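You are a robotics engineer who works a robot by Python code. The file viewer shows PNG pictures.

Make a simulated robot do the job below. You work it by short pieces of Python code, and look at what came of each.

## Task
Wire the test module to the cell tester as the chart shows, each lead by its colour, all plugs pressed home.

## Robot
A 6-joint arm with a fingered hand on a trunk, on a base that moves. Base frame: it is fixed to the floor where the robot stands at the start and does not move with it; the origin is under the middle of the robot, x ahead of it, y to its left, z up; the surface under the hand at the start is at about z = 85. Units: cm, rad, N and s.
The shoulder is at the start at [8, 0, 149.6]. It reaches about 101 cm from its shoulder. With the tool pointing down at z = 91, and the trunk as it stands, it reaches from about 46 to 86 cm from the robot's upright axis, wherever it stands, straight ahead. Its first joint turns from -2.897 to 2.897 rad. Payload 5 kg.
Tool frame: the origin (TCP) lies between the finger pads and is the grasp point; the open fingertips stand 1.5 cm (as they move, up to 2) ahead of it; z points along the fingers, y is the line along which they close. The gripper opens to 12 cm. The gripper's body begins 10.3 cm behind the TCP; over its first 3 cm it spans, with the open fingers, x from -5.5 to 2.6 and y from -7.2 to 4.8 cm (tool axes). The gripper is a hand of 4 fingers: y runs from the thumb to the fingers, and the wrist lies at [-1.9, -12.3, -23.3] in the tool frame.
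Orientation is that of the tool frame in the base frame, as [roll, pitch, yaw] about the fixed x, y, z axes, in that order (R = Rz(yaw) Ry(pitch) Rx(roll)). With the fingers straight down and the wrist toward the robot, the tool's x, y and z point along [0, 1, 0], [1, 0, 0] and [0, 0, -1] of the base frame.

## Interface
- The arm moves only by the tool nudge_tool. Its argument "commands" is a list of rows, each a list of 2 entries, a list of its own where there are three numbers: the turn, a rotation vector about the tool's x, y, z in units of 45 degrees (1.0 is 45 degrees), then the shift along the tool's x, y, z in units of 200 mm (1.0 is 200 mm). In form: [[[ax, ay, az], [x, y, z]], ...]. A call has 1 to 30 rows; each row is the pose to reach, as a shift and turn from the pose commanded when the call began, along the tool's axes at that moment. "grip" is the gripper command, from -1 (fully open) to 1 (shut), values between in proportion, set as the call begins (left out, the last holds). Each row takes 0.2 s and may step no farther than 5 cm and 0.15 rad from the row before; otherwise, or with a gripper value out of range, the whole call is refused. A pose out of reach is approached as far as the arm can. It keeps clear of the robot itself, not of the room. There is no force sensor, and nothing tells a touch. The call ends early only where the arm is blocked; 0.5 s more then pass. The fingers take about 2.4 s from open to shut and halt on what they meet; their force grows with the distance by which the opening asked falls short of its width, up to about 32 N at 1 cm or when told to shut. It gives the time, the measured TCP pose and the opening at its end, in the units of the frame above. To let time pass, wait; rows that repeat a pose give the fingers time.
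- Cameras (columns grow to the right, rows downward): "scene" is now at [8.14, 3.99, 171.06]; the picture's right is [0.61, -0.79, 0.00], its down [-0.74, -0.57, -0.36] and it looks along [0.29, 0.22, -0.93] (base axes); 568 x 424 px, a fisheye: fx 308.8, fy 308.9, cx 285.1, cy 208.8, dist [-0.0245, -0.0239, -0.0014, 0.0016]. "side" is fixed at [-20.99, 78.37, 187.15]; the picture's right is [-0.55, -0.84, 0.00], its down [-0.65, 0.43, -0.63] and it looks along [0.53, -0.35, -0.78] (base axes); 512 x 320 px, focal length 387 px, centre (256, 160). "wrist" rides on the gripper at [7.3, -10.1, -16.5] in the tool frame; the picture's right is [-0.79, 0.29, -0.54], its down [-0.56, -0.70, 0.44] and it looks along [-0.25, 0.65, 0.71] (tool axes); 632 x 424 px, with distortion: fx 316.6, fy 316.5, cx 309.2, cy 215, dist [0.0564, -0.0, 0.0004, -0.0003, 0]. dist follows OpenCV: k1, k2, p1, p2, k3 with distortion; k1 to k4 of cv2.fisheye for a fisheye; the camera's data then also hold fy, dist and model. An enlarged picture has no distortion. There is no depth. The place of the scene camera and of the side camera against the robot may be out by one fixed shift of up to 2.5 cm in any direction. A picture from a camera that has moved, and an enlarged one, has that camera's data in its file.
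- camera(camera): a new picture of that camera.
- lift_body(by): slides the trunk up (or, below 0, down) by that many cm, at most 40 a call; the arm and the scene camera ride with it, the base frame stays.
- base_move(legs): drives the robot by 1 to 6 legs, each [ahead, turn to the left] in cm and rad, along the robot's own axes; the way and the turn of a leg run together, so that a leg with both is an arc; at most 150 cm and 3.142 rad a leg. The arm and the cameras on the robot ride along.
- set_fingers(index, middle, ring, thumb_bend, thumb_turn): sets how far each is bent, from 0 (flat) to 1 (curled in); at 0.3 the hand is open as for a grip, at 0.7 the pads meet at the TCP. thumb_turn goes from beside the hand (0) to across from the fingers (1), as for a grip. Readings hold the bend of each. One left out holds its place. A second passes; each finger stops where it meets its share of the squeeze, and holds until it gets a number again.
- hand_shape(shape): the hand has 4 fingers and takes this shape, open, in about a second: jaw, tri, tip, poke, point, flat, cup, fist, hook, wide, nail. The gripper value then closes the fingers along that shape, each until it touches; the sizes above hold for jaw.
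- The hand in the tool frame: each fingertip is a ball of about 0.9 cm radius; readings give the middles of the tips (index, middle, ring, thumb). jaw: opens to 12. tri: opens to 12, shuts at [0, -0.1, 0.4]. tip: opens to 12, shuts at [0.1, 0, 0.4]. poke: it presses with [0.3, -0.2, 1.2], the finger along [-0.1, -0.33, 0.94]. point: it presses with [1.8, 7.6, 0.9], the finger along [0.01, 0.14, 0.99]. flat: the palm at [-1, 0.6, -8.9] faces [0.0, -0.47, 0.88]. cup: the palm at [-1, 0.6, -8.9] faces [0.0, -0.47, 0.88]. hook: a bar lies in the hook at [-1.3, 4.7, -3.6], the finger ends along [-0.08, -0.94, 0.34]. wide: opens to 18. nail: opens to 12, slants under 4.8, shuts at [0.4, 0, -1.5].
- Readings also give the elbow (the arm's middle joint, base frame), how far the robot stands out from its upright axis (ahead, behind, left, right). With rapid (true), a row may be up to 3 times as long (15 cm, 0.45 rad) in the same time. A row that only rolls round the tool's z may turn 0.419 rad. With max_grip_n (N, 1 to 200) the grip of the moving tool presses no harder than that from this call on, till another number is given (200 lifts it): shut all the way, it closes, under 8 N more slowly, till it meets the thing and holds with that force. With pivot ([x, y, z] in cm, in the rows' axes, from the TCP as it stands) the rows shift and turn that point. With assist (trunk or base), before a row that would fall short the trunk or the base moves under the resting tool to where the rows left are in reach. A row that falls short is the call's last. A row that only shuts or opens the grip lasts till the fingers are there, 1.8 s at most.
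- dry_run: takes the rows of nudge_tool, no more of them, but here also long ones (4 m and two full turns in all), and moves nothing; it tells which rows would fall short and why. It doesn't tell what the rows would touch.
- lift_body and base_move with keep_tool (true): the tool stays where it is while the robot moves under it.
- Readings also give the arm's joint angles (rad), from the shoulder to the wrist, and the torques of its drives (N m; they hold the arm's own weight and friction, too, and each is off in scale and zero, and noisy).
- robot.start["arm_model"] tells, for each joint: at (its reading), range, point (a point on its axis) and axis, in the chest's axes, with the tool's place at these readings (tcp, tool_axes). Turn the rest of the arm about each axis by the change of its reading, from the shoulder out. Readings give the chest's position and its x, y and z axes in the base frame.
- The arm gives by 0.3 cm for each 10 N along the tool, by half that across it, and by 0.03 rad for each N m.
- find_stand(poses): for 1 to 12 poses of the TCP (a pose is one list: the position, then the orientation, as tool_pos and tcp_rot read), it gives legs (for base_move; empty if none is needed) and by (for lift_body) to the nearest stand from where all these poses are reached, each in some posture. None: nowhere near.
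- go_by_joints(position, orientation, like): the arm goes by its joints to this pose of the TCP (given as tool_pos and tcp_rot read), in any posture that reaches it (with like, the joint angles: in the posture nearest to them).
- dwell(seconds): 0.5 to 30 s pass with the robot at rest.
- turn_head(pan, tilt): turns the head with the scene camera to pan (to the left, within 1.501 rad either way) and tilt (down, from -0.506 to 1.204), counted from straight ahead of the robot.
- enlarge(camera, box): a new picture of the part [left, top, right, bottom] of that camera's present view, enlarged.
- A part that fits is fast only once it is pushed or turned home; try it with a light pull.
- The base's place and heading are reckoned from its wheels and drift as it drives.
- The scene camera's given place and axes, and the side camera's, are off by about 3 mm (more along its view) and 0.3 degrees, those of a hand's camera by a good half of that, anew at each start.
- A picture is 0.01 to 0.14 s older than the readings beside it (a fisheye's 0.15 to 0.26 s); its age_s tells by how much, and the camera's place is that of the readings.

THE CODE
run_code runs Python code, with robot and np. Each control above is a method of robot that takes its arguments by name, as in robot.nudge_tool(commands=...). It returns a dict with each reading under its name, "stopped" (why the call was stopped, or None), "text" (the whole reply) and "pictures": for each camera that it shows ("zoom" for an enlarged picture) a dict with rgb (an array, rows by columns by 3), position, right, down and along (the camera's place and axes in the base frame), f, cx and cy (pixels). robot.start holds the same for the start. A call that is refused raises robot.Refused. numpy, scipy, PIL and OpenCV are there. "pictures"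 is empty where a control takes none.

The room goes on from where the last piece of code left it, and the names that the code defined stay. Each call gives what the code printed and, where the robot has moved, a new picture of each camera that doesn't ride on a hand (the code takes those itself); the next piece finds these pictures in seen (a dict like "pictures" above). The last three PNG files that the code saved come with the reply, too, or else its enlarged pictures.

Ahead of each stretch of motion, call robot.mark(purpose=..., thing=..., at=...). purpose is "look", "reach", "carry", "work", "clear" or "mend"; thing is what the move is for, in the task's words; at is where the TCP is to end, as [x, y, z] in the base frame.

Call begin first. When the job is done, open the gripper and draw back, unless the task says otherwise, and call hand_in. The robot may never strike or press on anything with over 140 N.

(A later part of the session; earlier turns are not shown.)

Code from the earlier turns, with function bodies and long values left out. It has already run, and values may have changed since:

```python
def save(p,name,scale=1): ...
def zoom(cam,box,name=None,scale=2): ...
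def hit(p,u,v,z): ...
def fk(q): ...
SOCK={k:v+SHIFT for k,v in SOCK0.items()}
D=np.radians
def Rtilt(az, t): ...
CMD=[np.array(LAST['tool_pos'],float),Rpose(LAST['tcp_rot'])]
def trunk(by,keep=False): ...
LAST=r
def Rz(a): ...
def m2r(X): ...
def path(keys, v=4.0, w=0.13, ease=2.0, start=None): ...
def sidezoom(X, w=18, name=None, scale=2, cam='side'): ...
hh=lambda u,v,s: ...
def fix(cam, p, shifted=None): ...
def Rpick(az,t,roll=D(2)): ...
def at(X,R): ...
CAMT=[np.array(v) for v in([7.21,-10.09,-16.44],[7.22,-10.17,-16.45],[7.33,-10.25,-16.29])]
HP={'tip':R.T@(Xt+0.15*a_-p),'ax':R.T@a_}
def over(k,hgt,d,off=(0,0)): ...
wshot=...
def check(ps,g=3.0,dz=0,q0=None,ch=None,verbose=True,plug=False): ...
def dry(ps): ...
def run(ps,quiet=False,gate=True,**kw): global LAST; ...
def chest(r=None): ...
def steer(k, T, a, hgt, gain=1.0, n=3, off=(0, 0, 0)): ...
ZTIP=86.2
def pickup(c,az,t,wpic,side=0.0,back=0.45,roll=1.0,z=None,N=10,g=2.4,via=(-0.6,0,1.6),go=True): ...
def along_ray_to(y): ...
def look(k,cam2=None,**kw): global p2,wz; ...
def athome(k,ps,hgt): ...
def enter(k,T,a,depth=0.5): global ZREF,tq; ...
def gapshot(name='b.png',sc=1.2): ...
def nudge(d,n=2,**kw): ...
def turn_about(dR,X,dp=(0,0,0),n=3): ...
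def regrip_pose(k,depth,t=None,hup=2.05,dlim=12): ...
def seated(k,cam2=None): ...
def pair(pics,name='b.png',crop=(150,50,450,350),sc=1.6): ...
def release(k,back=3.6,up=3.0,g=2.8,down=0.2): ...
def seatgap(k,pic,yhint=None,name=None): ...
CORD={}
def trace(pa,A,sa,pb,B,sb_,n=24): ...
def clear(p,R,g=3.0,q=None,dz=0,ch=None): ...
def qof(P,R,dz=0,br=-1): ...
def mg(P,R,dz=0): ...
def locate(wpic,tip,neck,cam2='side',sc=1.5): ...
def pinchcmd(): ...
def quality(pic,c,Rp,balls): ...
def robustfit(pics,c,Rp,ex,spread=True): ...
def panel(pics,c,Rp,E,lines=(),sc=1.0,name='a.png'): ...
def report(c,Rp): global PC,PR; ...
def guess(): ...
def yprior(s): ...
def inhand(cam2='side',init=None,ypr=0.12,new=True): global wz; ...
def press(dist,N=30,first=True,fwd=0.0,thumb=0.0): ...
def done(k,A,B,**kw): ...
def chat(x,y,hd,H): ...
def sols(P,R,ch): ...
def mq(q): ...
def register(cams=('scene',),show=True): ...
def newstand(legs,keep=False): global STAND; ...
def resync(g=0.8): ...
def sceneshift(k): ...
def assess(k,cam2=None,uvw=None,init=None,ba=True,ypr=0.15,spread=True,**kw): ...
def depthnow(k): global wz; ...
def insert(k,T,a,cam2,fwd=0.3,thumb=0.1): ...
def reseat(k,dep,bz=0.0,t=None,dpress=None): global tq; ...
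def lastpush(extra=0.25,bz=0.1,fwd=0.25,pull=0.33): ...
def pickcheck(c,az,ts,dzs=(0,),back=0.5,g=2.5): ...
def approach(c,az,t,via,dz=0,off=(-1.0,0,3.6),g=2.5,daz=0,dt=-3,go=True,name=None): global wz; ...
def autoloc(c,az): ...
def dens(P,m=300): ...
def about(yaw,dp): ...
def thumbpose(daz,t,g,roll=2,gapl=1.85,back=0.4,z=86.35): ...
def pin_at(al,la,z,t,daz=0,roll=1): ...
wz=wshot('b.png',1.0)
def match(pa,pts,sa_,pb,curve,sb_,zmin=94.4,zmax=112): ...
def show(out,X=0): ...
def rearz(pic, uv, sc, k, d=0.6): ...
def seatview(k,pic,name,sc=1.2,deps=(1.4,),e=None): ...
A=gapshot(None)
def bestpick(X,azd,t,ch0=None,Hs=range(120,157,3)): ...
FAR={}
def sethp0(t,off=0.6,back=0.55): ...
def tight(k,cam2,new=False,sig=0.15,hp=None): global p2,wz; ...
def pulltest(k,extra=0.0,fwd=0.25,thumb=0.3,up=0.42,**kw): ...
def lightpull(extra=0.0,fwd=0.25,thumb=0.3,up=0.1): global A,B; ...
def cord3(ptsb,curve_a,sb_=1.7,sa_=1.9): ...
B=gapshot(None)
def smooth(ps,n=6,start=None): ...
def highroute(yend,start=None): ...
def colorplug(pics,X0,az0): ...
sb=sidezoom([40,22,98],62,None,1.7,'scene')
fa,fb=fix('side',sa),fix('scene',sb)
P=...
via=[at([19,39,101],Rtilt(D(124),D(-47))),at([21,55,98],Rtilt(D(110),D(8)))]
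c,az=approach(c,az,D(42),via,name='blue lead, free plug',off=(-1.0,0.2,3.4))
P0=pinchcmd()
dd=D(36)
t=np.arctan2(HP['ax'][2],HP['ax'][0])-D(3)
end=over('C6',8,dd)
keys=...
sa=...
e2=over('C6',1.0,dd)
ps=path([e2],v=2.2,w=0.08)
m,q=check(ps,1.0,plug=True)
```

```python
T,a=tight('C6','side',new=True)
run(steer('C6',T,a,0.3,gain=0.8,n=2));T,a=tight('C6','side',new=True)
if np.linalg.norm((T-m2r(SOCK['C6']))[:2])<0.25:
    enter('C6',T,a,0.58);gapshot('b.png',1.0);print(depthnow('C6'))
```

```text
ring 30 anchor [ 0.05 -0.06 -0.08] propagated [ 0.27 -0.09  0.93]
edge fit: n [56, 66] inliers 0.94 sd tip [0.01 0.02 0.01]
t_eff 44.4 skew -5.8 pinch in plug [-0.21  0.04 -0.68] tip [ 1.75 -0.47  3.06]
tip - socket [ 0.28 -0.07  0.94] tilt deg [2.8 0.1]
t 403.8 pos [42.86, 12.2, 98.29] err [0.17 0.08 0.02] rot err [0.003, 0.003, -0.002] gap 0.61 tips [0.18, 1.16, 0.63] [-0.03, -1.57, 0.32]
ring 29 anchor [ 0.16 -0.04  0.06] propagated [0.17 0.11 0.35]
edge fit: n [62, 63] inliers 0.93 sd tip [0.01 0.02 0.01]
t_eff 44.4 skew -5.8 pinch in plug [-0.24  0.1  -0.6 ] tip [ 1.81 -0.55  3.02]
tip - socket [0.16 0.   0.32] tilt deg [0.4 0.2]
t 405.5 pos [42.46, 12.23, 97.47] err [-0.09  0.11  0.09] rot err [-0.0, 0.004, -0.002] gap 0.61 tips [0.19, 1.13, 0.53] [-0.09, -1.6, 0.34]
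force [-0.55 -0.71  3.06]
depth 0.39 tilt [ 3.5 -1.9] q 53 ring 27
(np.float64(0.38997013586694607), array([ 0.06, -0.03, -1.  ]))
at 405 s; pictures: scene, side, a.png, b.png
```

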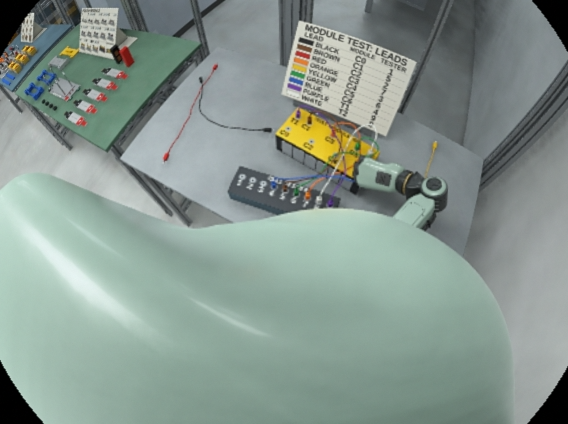

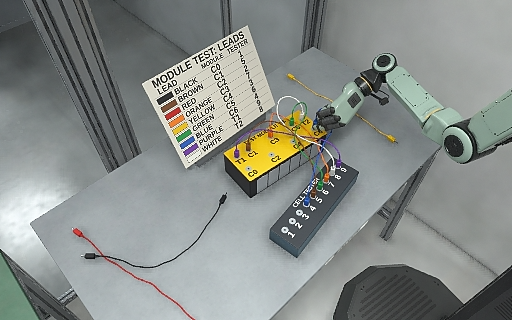

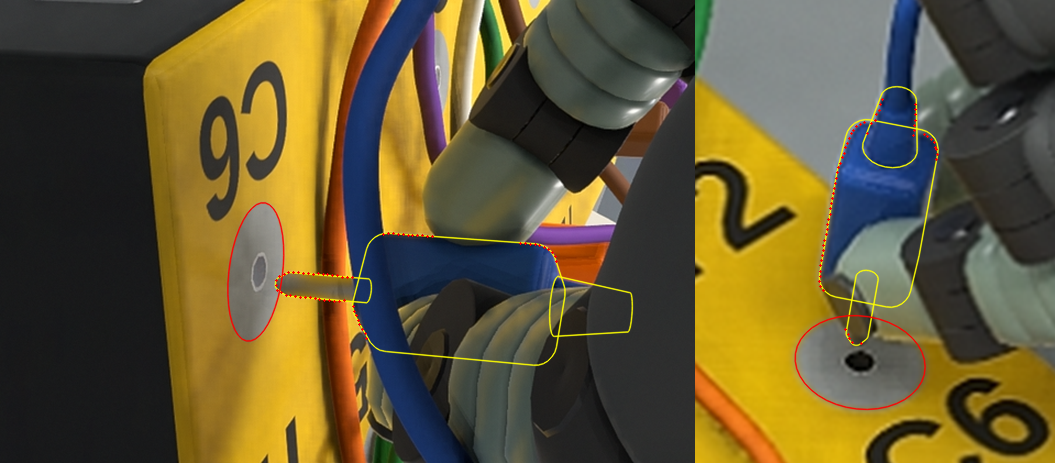

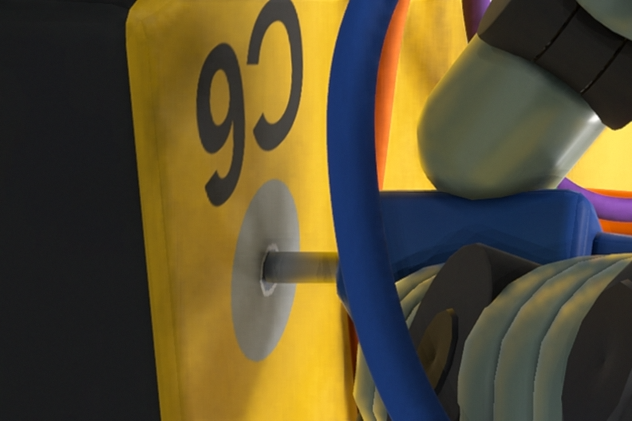

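```python
press(2.15,fwd=0.25,thumb=0.55);gapshot('b.png',1.0);print(depthnow('C6'))
```

```text
t 407.4 pos [42.81, 11.88, 96.07] err [-0.29  0.    0.84] rot err [0.013, 0.002, 0.003] gap 0.52 tips [0.2, 1.47, 0.57] [-0.54, -1.08, 0.2]
force [-8.77  3.59 22.04]
depth 1.32 tilt [ 1.1 -0.8] q 34 ring 10
(np.float64(1.3162809599857326), array([ 0.02, -0.01, -1.  ]))
at 407 s; pictures: scene, side, b.png
```

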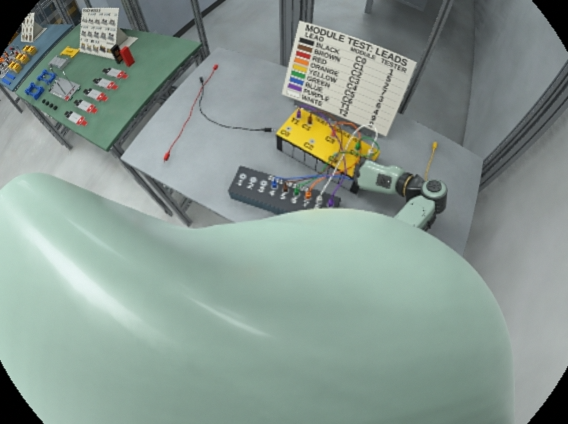

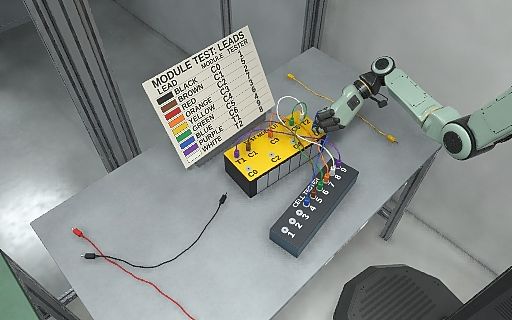

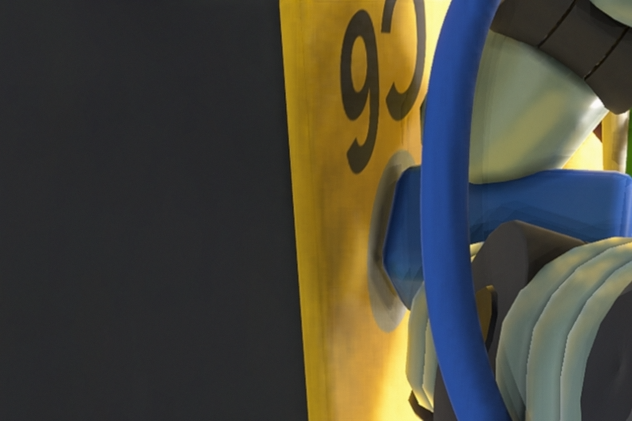

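```python
lightpull(0.0,fwd=0.2,thumb=0.35,up=0.3)
```

```text
t 408.4 pos [42.81, 11.89, 96.32] err [ 0.09 -0.12 -0.05] rot err [0.003, 0.007, 0.001] gap 0.52 tips [0.23, 1.26, 0.55] [-0.46, -1.24, 0.2]
force [-1.99 -2.56 -0.62]
t 408.9 pos [42.74, 12.06, 96.24] err [ 0.02  0.05 -0.24] rot err [0.001, 0.007, 0.002] gap 0.52 tips [0.23, 1.26, 0.55] [-0.32, -1.22, 0.16]
force [-2.17 -5.09 -3.04]
tool rose 0.17
at 409 s; pictures: scene, side, b.png
```

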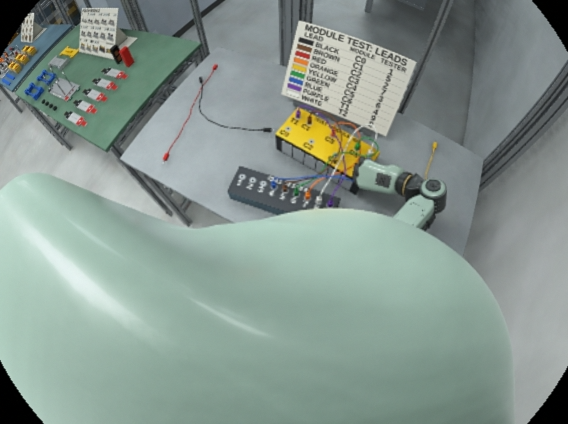

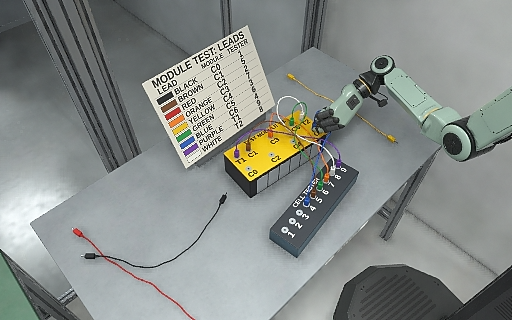

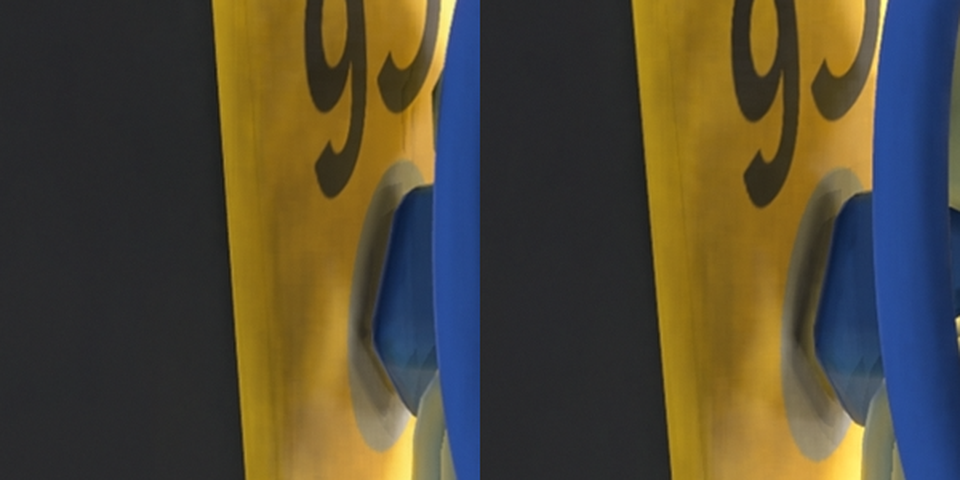

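```python
done('C6',A,B,back=5.5,up=2.2,down=0.3)
COL='yellow';c,az=FAR['yellow'];c_,C_=chest()
for t in (34,38,41):
    for H in (128,131,134,137):
        P,R=at(np.r_[c[:2]-0.5*np.array([np.cos(az),np.sin(az)]),ZTIP],Rpick(az,D(t),D(2)));dz=H-c_[2];q=qof(P,R,dz)
        if q is None: print(t,H,'no');continue
        print(t,H,round(mq(q),2),{k:(round(float(v[0]),1),v[1]) for k,v in clear(P,R,2.5,q,dz).items() if v[0]<5 and k!='table'},(fk(q)[2][[2,4]]@C_.T+c_+[0,0,dz]).round(0).tolist())
sa=sidezoom([42,16,98],52,'b.png',1.9,'side');sb=sidezoom([40,18,98],62,'c.png',1.6,'scene')
```

```text
t 410.5 pos [38.65, 8.82, 98.53] err [0.05 0.45 0.15] rot err [-0.002, 0.002, 0.005] gap 2.78 tips [0.08, 2.31, 0.45] [-0.13, -2.35, 0.19]
C6 gap 0.009 good pts 32 ring score 19 tilt [-0.7  0.7]
34 128 0.53 {'plugs': (4.5, 'arm/C6'), 'cord': (3.2, 'arm/green')} [[26.0, 3.0, 105.0], [60.0, 5.0, 104.0]]
34 131 0.42 {'cord': (3.6, 'arm/green')} [[27.0, 3.0, 108.0], [60.0, 5.0, 104.0]]
34 134 0.26 {'cord': (4.1, 'arm/green')} [[27.0, 3.0, 113.0], [60.0, 5.0, 104.0]]
34 137 no
38 128 0.6 {'plugs': (3.7, 'arm/C6'), 'cord': (2.4, 'arm/green')} [[25.0, 2.0, 103.0], [59.0, 5.0, 103.0]]
38 131 0.5 {'plugs': (4.2, 'arm/T2'), 'cord': (2.7, 'arm/green')} [[25.0, 2.0, 107.0], [59.0, 5.0, 103.0]]
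38 134 0.36 {'plugs': (4.6, 'arm/T2'), 'cord': (3.1, 'arm/green')} [[26.0, 3.0, 110.0], [59.0, 5.0, 103.0]]
38 137 0.11 {'cord': (3.8, 'arm/green')} [[28.0, 3.0, 116.0], [59.0, 5.0, 103.0]]
41 128 0.64 {'module': (4.6, 'arm'), 'plugs': (3.3, 'arm/C6'), 'cord': (2.1, 'arm/green')} [[24.0, 2.0, 102.0], [58.0, 5.0, 102.0]]
41 131 0.55 {'module': (5.0, 'arm'), 'plugs': (3.7, 'arm/T2'), 'cord': (2.3, 'arm/green')} [[24.0, 2.0, 105.0], [58.0, 5.0, 102.0]]
41 134 0.42 {'module': (5.0, 'arm'), 'plugs': (4.1, 'arm/T2'), 'cord': (2.6, 'arm/green')} [[25.0, 2.0, 109.0], [58.0, 5.0, 102.0]]
41 137 0.21 {'module': (5.0, 'arm'), 'plugs': (4.7, 'arm/T2'), 'cord': (3.1, 'arm/green')} [[26.0, 2.0, 114.0], [58.0, 5.0, 102.0]]
at 411 s; pictures: scene, side, a.png, b.png, c.png
```

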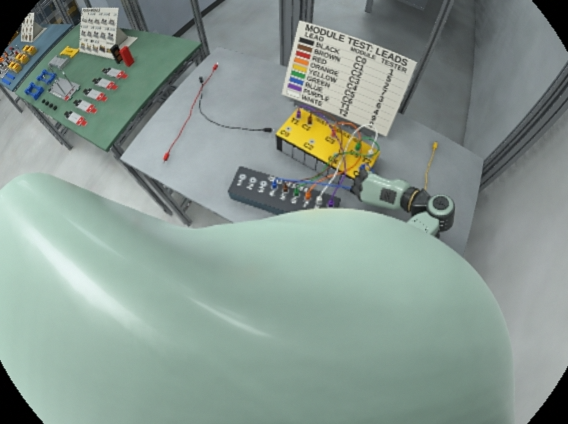

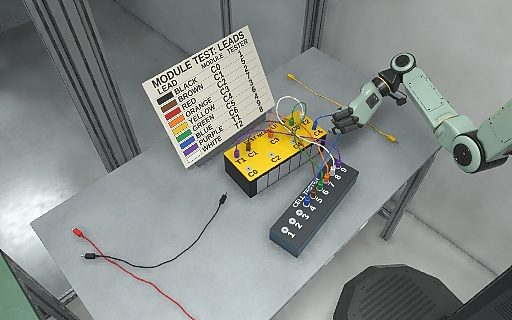

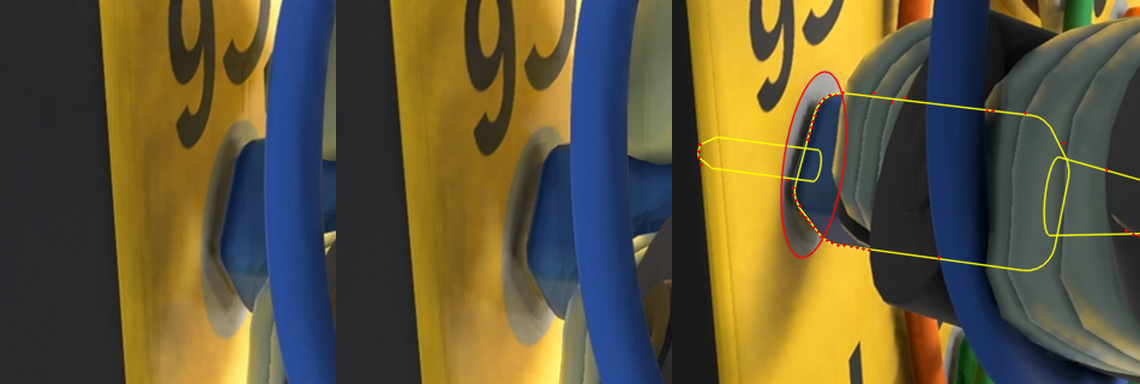

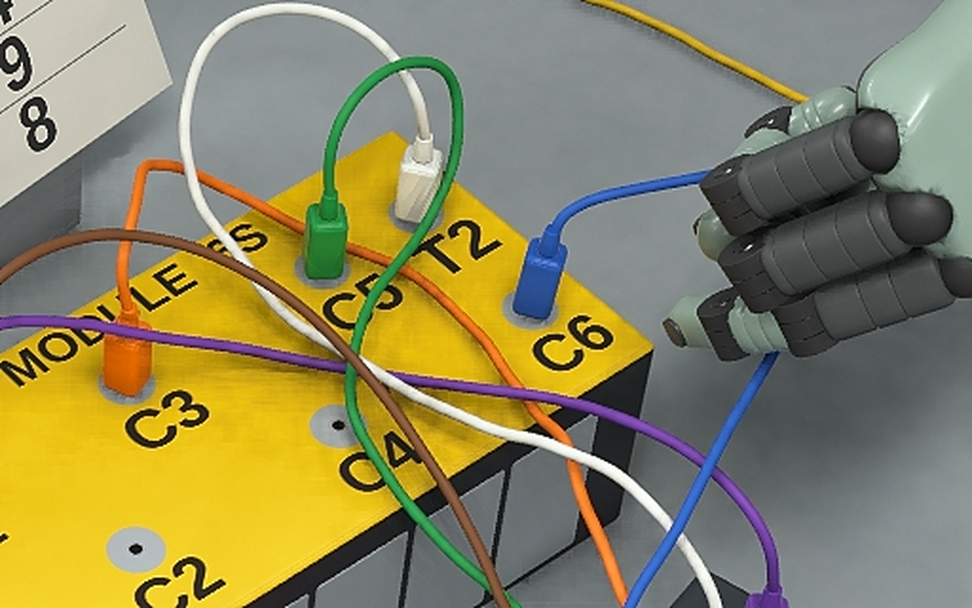

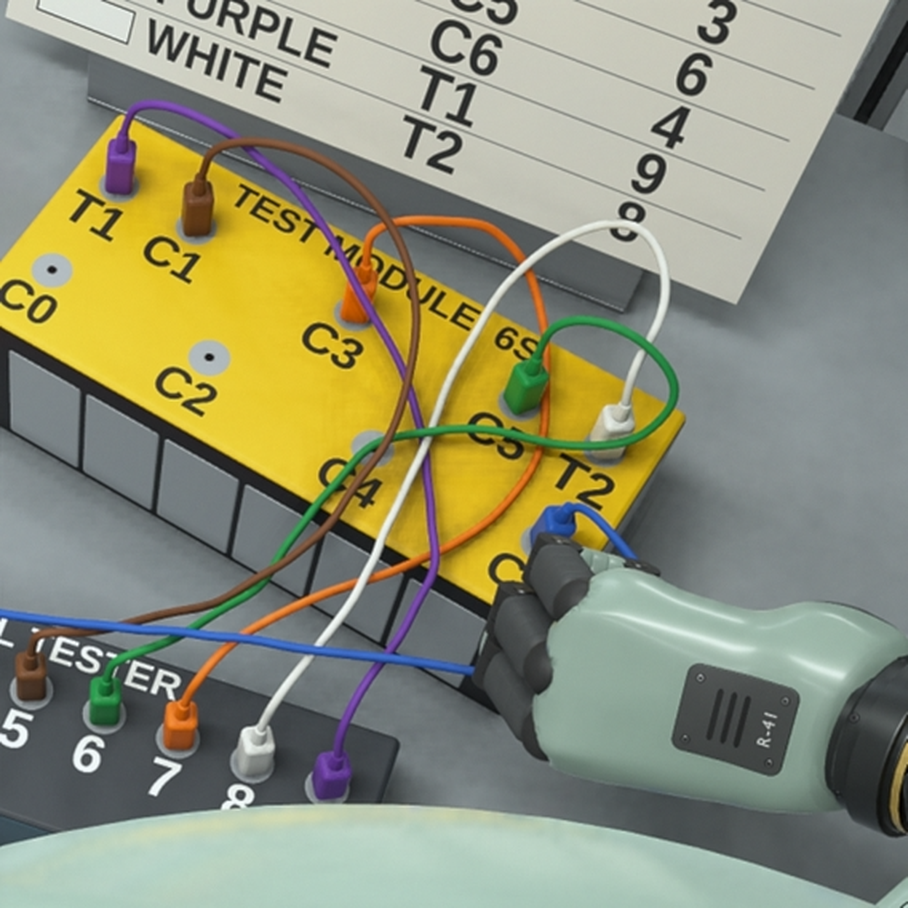

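```python
wb=zoom('wrist',[190,190,430,351],'a.png',1.6);sidezoom([40,7,99],42,'b.png',1.8,'side');
```

```text
at 411 s; pictures: a.png, b.png
```

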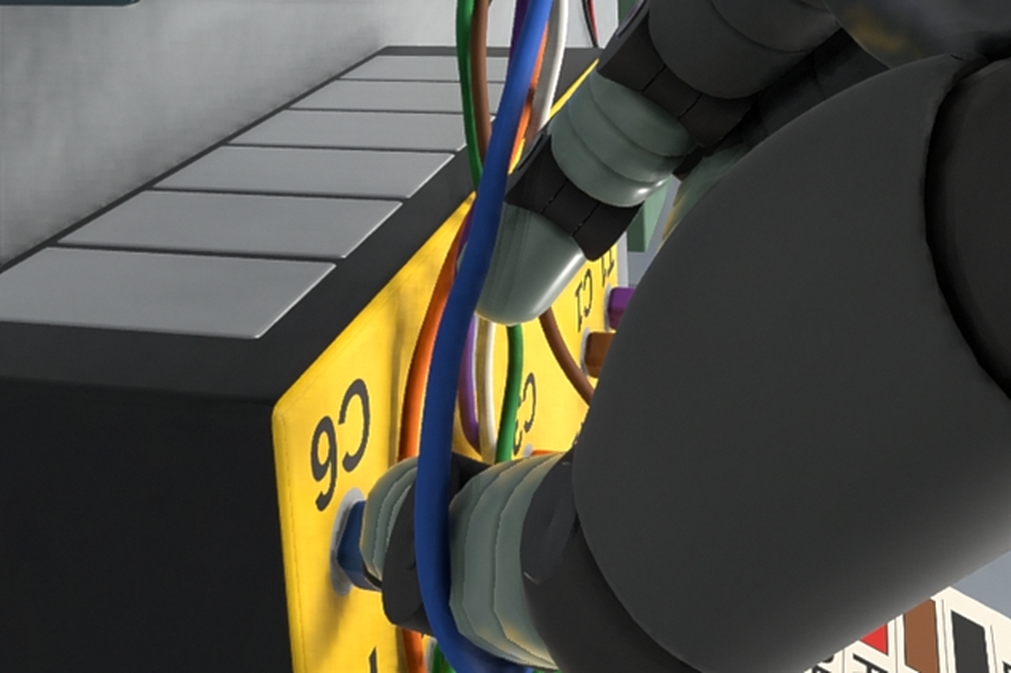

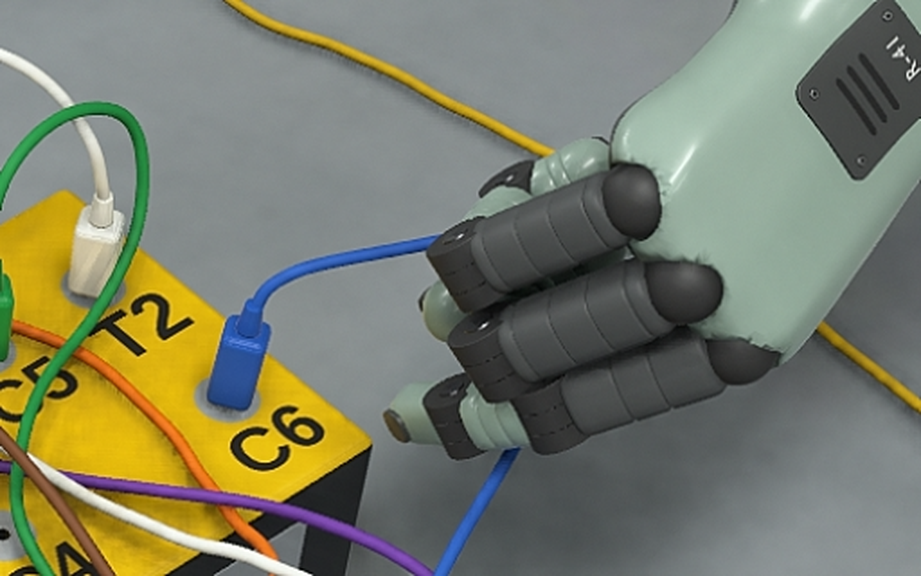

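```python
k1=at([39.3,10.6,101],Rtilt(D(200),D(-30)));k2=at([41,10,109],Rtilt(D(172),D(-25)))
ps=path([k1,k2],v=2.5,w=0.11);m,q=check(ps,2.8)
if m>0.03:
    robot.mark(purpose='clear',thing='blue cord round the thumb',at=k2[0].tolist())
    run(ps);sidezoom([40,12,100],50,'b.png',1.6,'side');wb=robot.camera(camera='wrist')['pictures']['wrist'];save(wb,'a.png',1.4)
```

```text
11 rows; margin (0.24, 5.0, 0.0) elbow x 16.0 max dq 0.14 q end [ 0.03  0.11  0.    2.06  0.59 -1.65 -1.39] {'module': (3.5, 'index0', 0), 'plugs': (3.8, 'thumb0/C6', 3), 'cord': (2.8, 'index0/purple', 2)}
t 413.2 pos [41.15, 9.93, 109.54] err [ 0.29 -0.14  0.15] rot err [0.006, -0.002, -0.002] gap 2.84 tips [0.08, 2.31, 0.45] [-0.04, -2.38, 0.36]
at 413 s; pictures: scene, side, b.png, a.png
```

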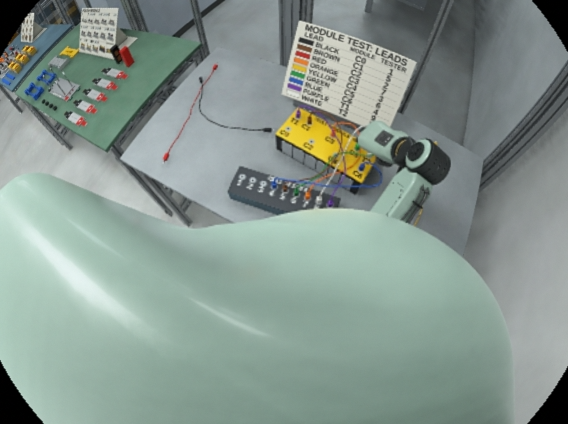

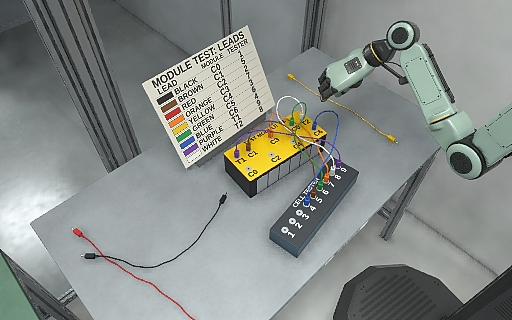

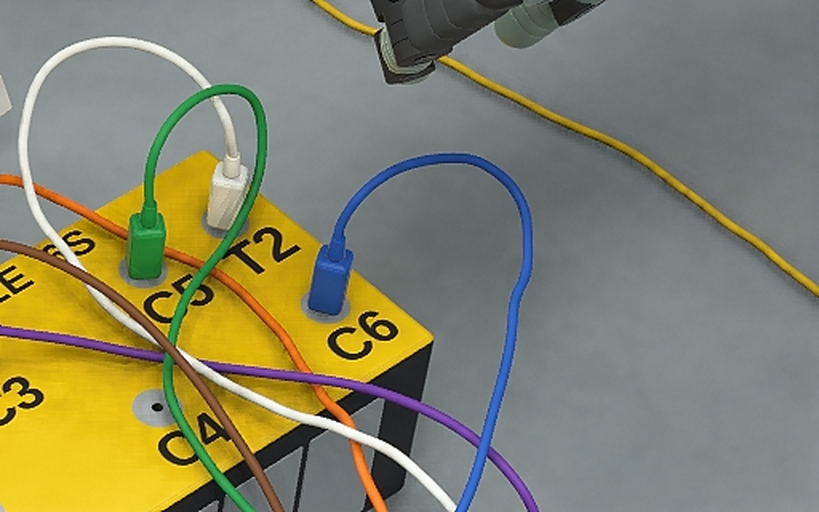

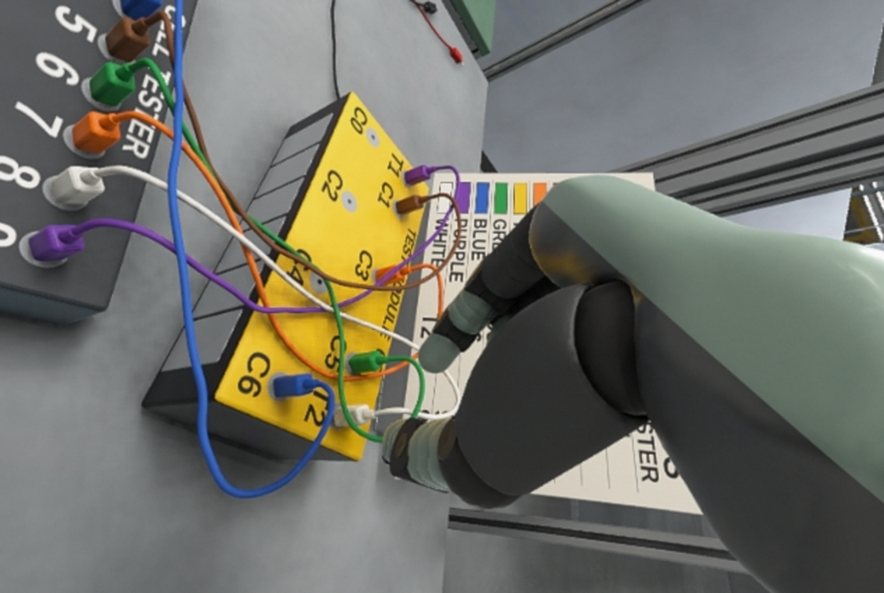

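```python
via=[at([52,2,115],Rtilt(D(120),D(-8))),at([68,-6,115],Rtilt(D(50),D(24)))]
c,az=approach(c,az,D(39),via,dz=-21,off=(-1,0.2,3.5),name='yellow lead, far plug')
```

```text
24 rows; margin (0.33, 5.0, 4.0) elbow x 16.9 max dq 0.24 q end [-0.07  0.84  0.    0.75 -0.71 -1.02  1.87] {}
lowered {'table': (3.3, 'index0'), 'cord': (5.0, 'arm/green')}
t 418.4 pos [76.76, -4.22, 110.33] err [ 0.07  0.06 -0.07] rot err [0.002, 0.001, -0.001] gap 2.32 tips [0.1, 2.24, 0.45] [0.02, -2.18, 0.37]
t 421.2 stopped None pos [76.86, -4.11, 89.26] rot [3.122, -0.626, 0.208] gap 2.32 q [-0.073, 0.845, 0.0, 0.745, -0.707, -1.019, 1.869] chest [-15.5, -0.35, 134.26] base [-15.75, -0.45, 0.01]
plug at [77.75 -4.15 85.58] az 9.2 q 60 moved [-0.22  0.04 -0.  ]
at 421 s; pictures: scene, side, a.png
```

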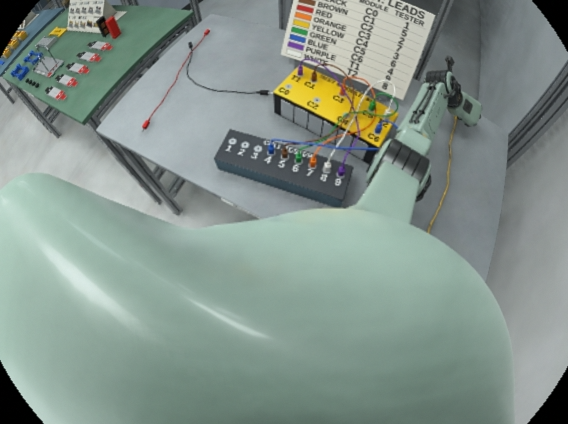

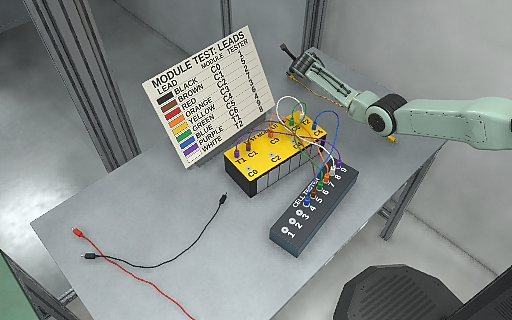

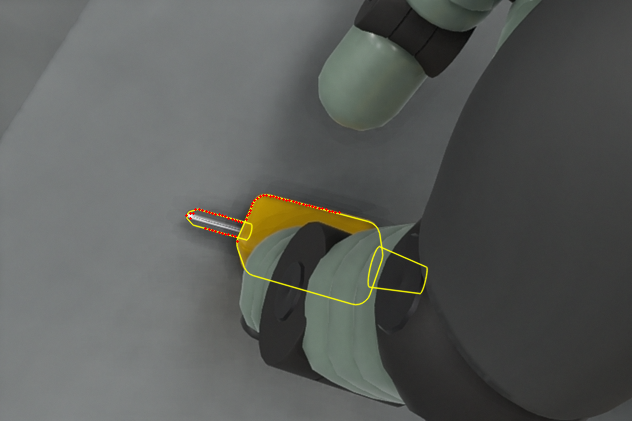

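```python
az=D(10.0)
pickup(c,az+D(2),D(41),wz,back=0.6,roll=1.5,z=86.08,N=14,g=2.5)
sethp0(41);inhand(None);along_ray_to(-0.25);print(HP)
def highroute2(yend,start=None):
    ka=[at([66,-12,118],Rtilt(D(38),D(34))),at([62,-13,123.5],Rtilt(D(55),D(26)))]
    kb=[at([60,-12,130],Rtilt(D(85),D(8)))]
    kc=[at([58,-8,137],Rtilt(D(112),D(-28))),at([54,2,144.5],Rtilt(D(120),D(-54))),at([47,17,147],Rtilt(D(122),D(-60))),at([42,42,147],Rtilt(D(135),D(-58))),at([25,62,138],Rtilt(D(165),D(-55))),at([15.5,68,128.5],Rtilt(D(175),D(-52)))]
    kd=[at([15,72,125.8],Rtilt(D(175),D(-52))),at([15,yend,125.9],Rtilt(D(175),D(-52)))]
    p1=path(ka,v=4.2,w=0.13,start=start,ease=0.01);p2=path(kb,v=1.1,w=0.13,start=p1[-1],ease=0.01);p3=path(kc,v=4.4,w=0.13,start=p2[-1],ease=0.01);p4=path(kd,v=1.6,w=0.13,start=p3[-1],ease=0.01)
    return p1+p2+p3+p4
c_,C_=chest();dz=21;ch=(c_+[0,0,dz],C_);st=(CMD[0]+[0,0,dz+1],CMD[1])
ps=smooth(highroute2(78,st),6,st);m,q=check(ps,1.0,ch=ch,plug=True)
```

```text
5 rows; margin (0.65, 3.0, 4.0) elbow x 39.1 max dq 0.06 q end [-0.07  0.81  0.    0.69 -0.79 -0.87  2.  ] {'module': (5.1, 'arm', 4), 'table': (0.3, 'thumb0', 4), 'plugs': (4.3, 'arm/T2', 4), 'cord': (2.8, 'arm/green', 4)}
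t 422.5 pos [76.81, -4.33, 86.59] err [-0.14  0.01  0.17] rot err [0.008, 0.0, 0.004] gap 2.28 tips [0.1, 2.24, 0.45] [0.02, -2.18, 0.37]
tips [[77.65, -6.44, 86.36], [76.6, -2.15, 86.28]] aim [77.16 -4.27 86.08]
t 423.6 pos [76.79, -4.32, 86.59] err [-0.16  0.02  0.17] rot err [0.009, 0.0, 0.003] gap 0.77 tips [0.22, 1.27, 0.49] [-0.04, -1.61, 0.41]
edge fit: n [75] inliers 0.97 sd tip [0.05 0.04 0.07]
centre [77.77 -4.07 85.57] elev -1.2
t_eff 42.3 skew -0.8 pinch in plug [-0.66 -0.09 -0.73] tip [ 2.16 -0.09  3.32]
tip [ 2.26 -0.29  2.94]
{'tip': array([ 2.26, -0.29,  2.94]), 'ax': array([ 0.74, -0.01,  0.67]), 'y': array([ 0.04,  1.  , -0.03])}
56 rows; margin (0.11, 5.0, 21.0) elbow x 10.2 max dq 0.21 q end [-1.5   0.91  0.    1.03 -0.77 -1.19 -0.29] {}
at 424 s; pictures: scene, side, a.png
```

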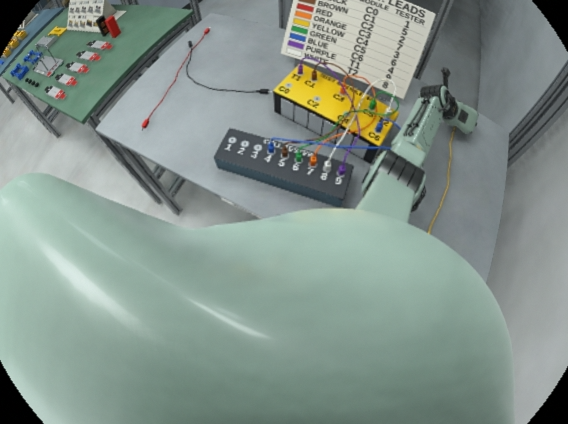

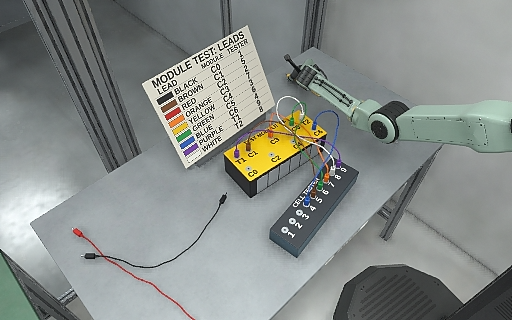

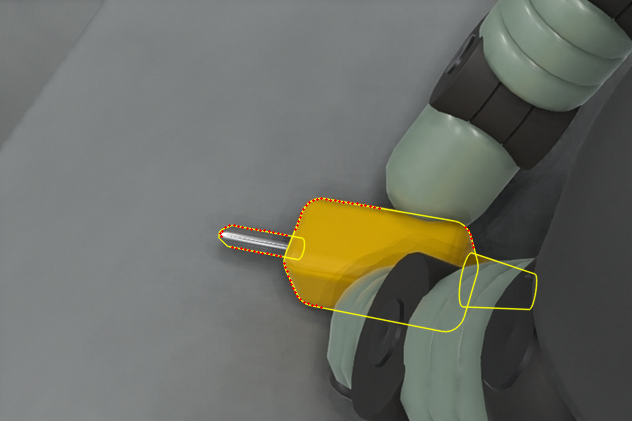

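```python
robot.mark(purpose='carry',thing='yellow lead, hanging clear of the wired cords, to tester socket 3',at=over('3',1.4,D(-52))[0].tolist())
run([(CMD[0]+[0,0,1.0],CMD[1])],grip=1,max_grip_n=18,quiet=True)
trunk(dz);resync(1.0)
ps=smooth(highroute2(78));m,q=check(ps,1.0,plug=True)
if m>0.04:
    run(ps)
    sb=sidezoom([22,66,88],50,'b.png',1.2,'scene');wz=wshot('a.png',1.0)
```

```text
t 427.3 stopped None pos [76.79, -4.37, 108.51] rot [3.115, -0.716, 0.229] gap 0.83 q [-0.063, 0.787, 0.0, 0.763, -0.747, -0.906, 1.948] chest [-15.4, -0.4, 155.05] base [-15.75, -0.45, 0.01]
56 rows; margin (0.1, 5.0, 21.0) elbow x 10.2 max dq 0.21 q end [-1.5   0.92  0.    1.02 -0.77 -1.2  -0.29] {}
t 440.7 pos [14.94, 78.28, 125.92] err [ 0.25  0.2  -0.26] rot err [-0.002, -0.002, -0.003] gap 0.97 tips [0.2, 1.33, 0.51] [0.05, -1.49, 0.27]
at 441 s; pictures: scene, side, b.png, a.png
```

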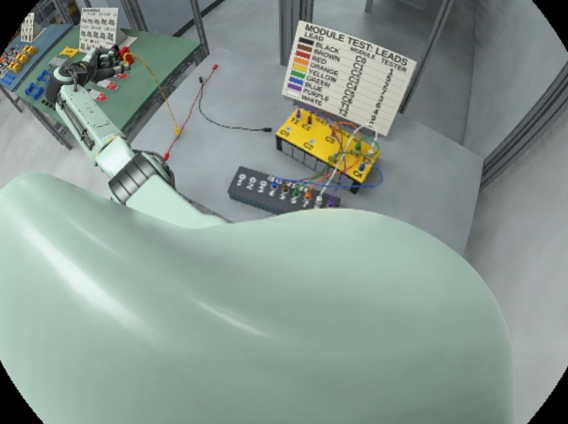

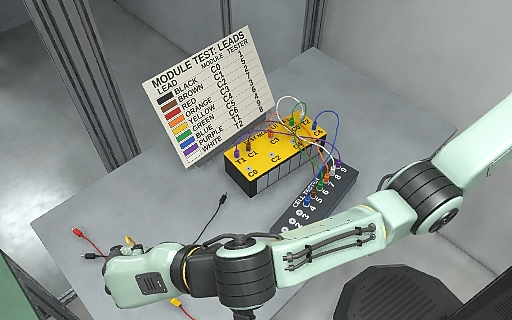

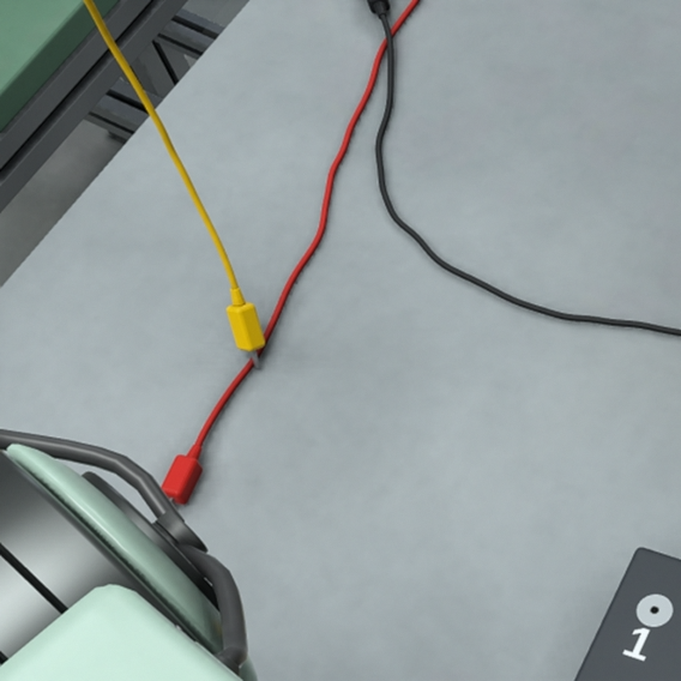

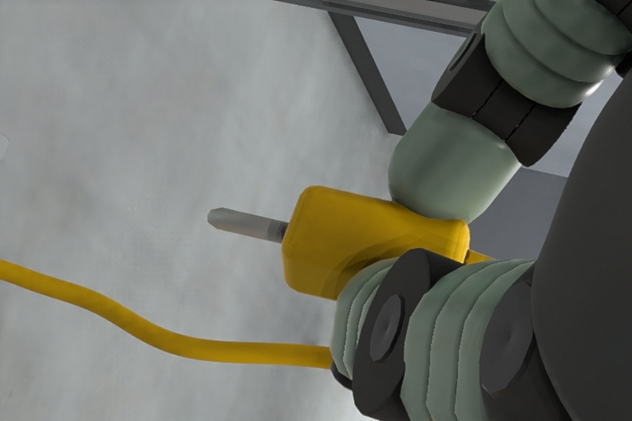

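```python
print(hit(fix('scene',sb),*hh(257,367,1.2),84.95))
t=D(31);HP['ax']=np.array([np.cos(t),0.0,np.sin(t)]);HP['tip']=np.array([2.9,-0.15,2.75])
resync(0.8);end=over('3',1.6,D(-52))
keys=[at([16.5,66,123.5],Rtilt(D(170),D(-54))),at([18.5,49,113],Rtilt(D(148),D(-56))),(end[0]+[-1,2.5,4.5],Rz(D(4))@end[1]),end]
ps=path(keys,v=3.5,w=0.13);m,q=check(ps,1.0,plug=True)
if m>0.02:
    run(ps);resync();T,a=look('3','scene')
```

```text
[18.98 74.48 84.95]
18 rows; margin (0.43, 5.0, 12.0) elbow x 9.3 max dq 0.15 q end [-1.38  0.14  0.    1.38 -1.15 -1.55  0.39] {'tester': (4.3, 'index0', 17), 'plugs': (2.3, 'thumb0/4', 17), 'pin': (1.6, 'tester', 17)}
t 444.8 pos [21.89, 35.04, 96.17] err [-0.03  0.04 -0.05] rot err [-0.0, -0.001, 0.002] gap 0.9 tips [0.22, 1.22, 0.44] [0.05, -1.49, 0.27]
anchor wrist [0.03 0.04 0.03] score 30 | scene [0.17 0.01 0.  ] from 2 rings
edge fit: n [87, 35] inliers 0.97 sd tip [0.02 0.01 0.01]
t_eff 31.3 skew -4.0 pinch in plug [-0.96 -0.34 -1.07] tip [ 2.81 -0.06  3.23]
tip - socket [ 0.34 -0.26  1.39] tilt deg [-2.9 -2.8]
at 445 s; pictures: scene, side, a.png
```

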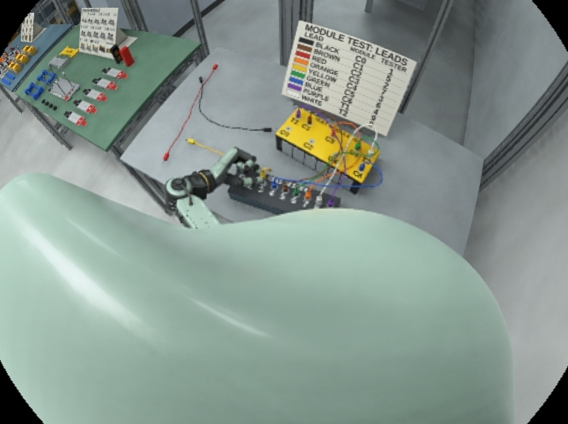

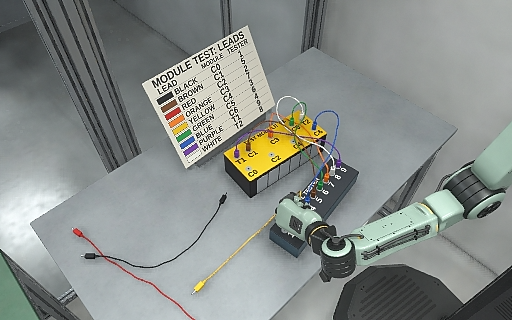

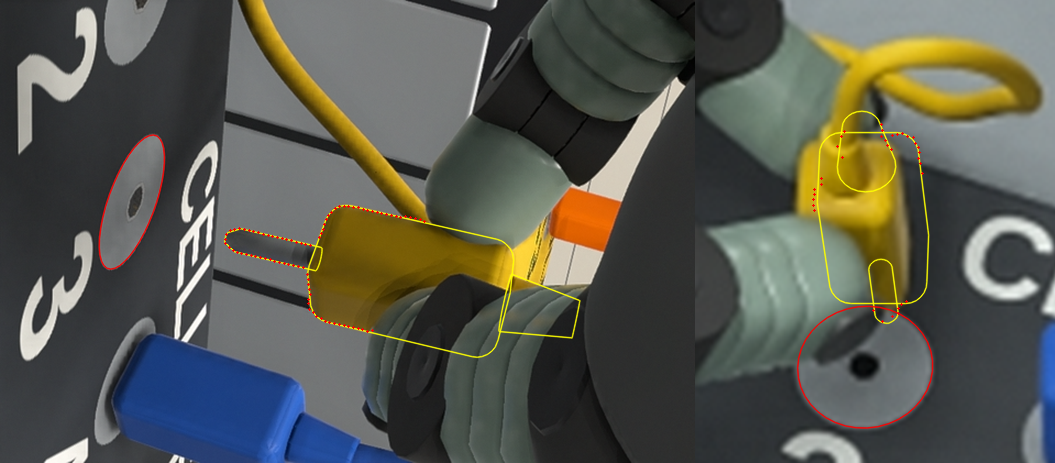

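```python
cam=np.mean(CAMT,0);v=HP['tip']-cam;v/=np.linalg.norm(v);HP['tip']=HP['tip']-0.4*v
T,a=tight('3','scene')
```

```text
ring 30 anchor [0.03 0.04 0.03] propagated [-0.01 -0.1   1.5 ]
edge fit: n [85, 64] inliers 0.98 sd tip [0.02 0.01 0.01]
t_eff 32.6 skew -3.3 pinch in plug [-0.91 -0.16 -0.78] tip [ 2.85 -0.17  3.01]
tip - socket [ 0.12 -0.16  1.46] tilt deg [-1.6 -3.3]
at 445 s; pictures: a.png
```

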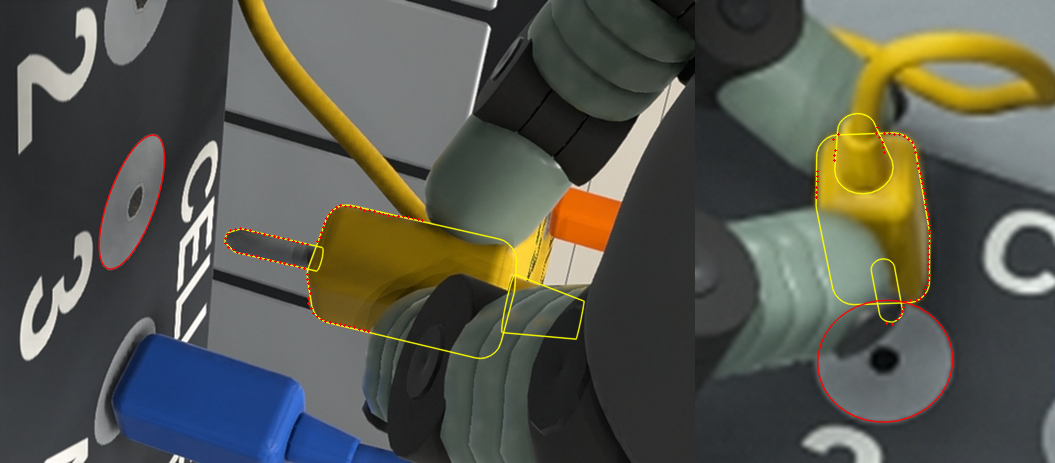

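```python
run(steer('3',T,a,0.33,gain=0.9,n=3));T,a=tight('3','scene',new=True)
if np.linalg.norm((T-m2r(SOCK['3']))[:2])<0.2:
    enter('3',T,a,0.56);gapshot('b.png',1.0);print(depthnow('3'))
```

```text
t 445.8 pos [21.71, 34.85, 94.96] err [ 0.03 -0.13 -0.12] rot err [-0.003, 0.005, -0.002] gap 0.9 tips [0.22, 1.22, 0.44] [-0.06, -1.61, 0.35]
ring 30 anchor [ 0.03  0.07 -0.01] propagated [ 0.01 -0.15  0.22]
edge fit: n [91, 54] inliers 0.93 sd tip [0.03 0.01 0.01]
t_eff 31.4 skew -3.5 pinch in plug [-0.85 -0.26 -0.78] tip [ 2.8  -0.12  2.96]
tip - socket [ 0.04 -0.12  0.29] tilt deg [-1.3  0.3]
t 447.5 pos [21.61, 35.02, 94.25] err [ 0.03 -0.1   0.04] rot err [0.002, 0.007, -0.002] gap 0.9 tips [0.22, 1.22, 0.44] [0.03, -1.48, 0.27]
force [-0.94  1.58  2.95]
depth 0.30 tilt [ 4.7 -1.4] q 66 ring 28
(np.float64(0.29546237150819366), array([ 0.08, -0.03, -1.  ]))
at 447 s; pictures: scene, side, a.png, b.png
```

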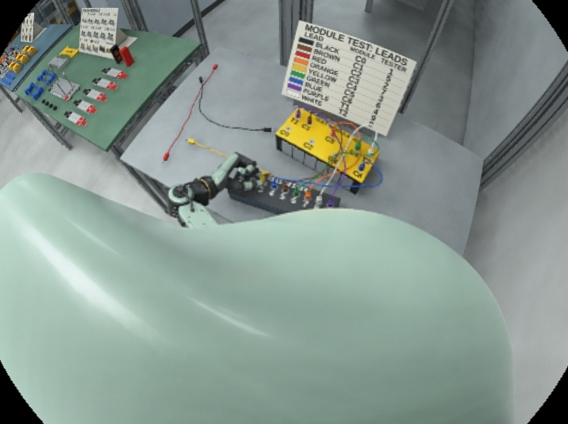

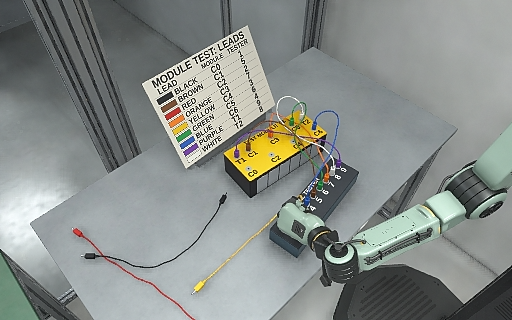

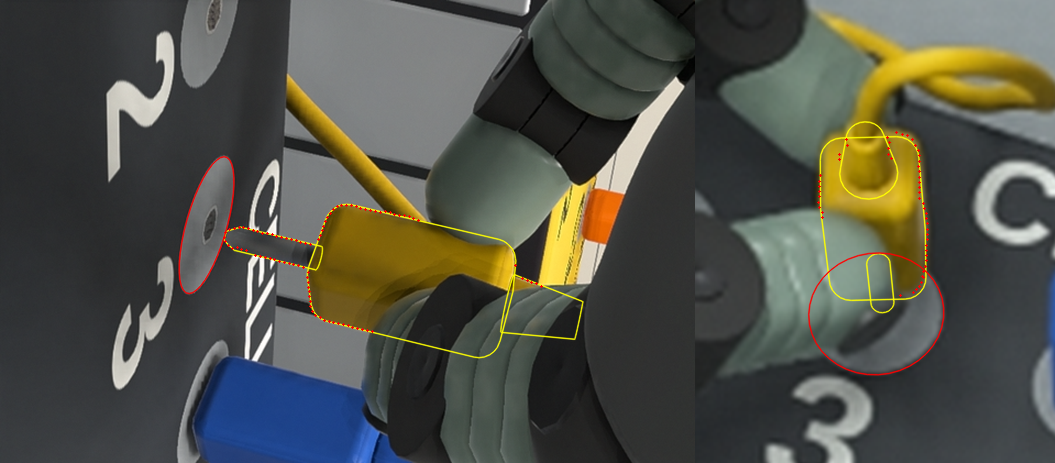

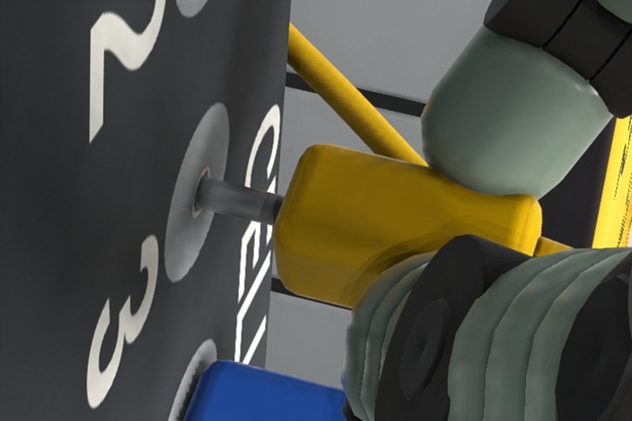

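```python
press(2.3,fwd=0.33,thumb=0.38);gapshot('b.png',1.0);print(depthnow('3'))
```

```text
t 449.4 pos [21.44, 34.93, 92.7] err [-0.06  0.31  0.79] rot err [0.001, -0.015, 0.0] gap 0.78 tips [0.25, 1.27, 0.49] [-0.41, -1.22, 0.19]
force [ 0.24  3.88 24.06]
depth 1.39 tilt [-2.5  0.7] q 42 ring 17
(np.float64(1.390320774835942), array([-0.04,  0.01, -1.  ]))
at 449 s; pictures: scene, side, b.png
```

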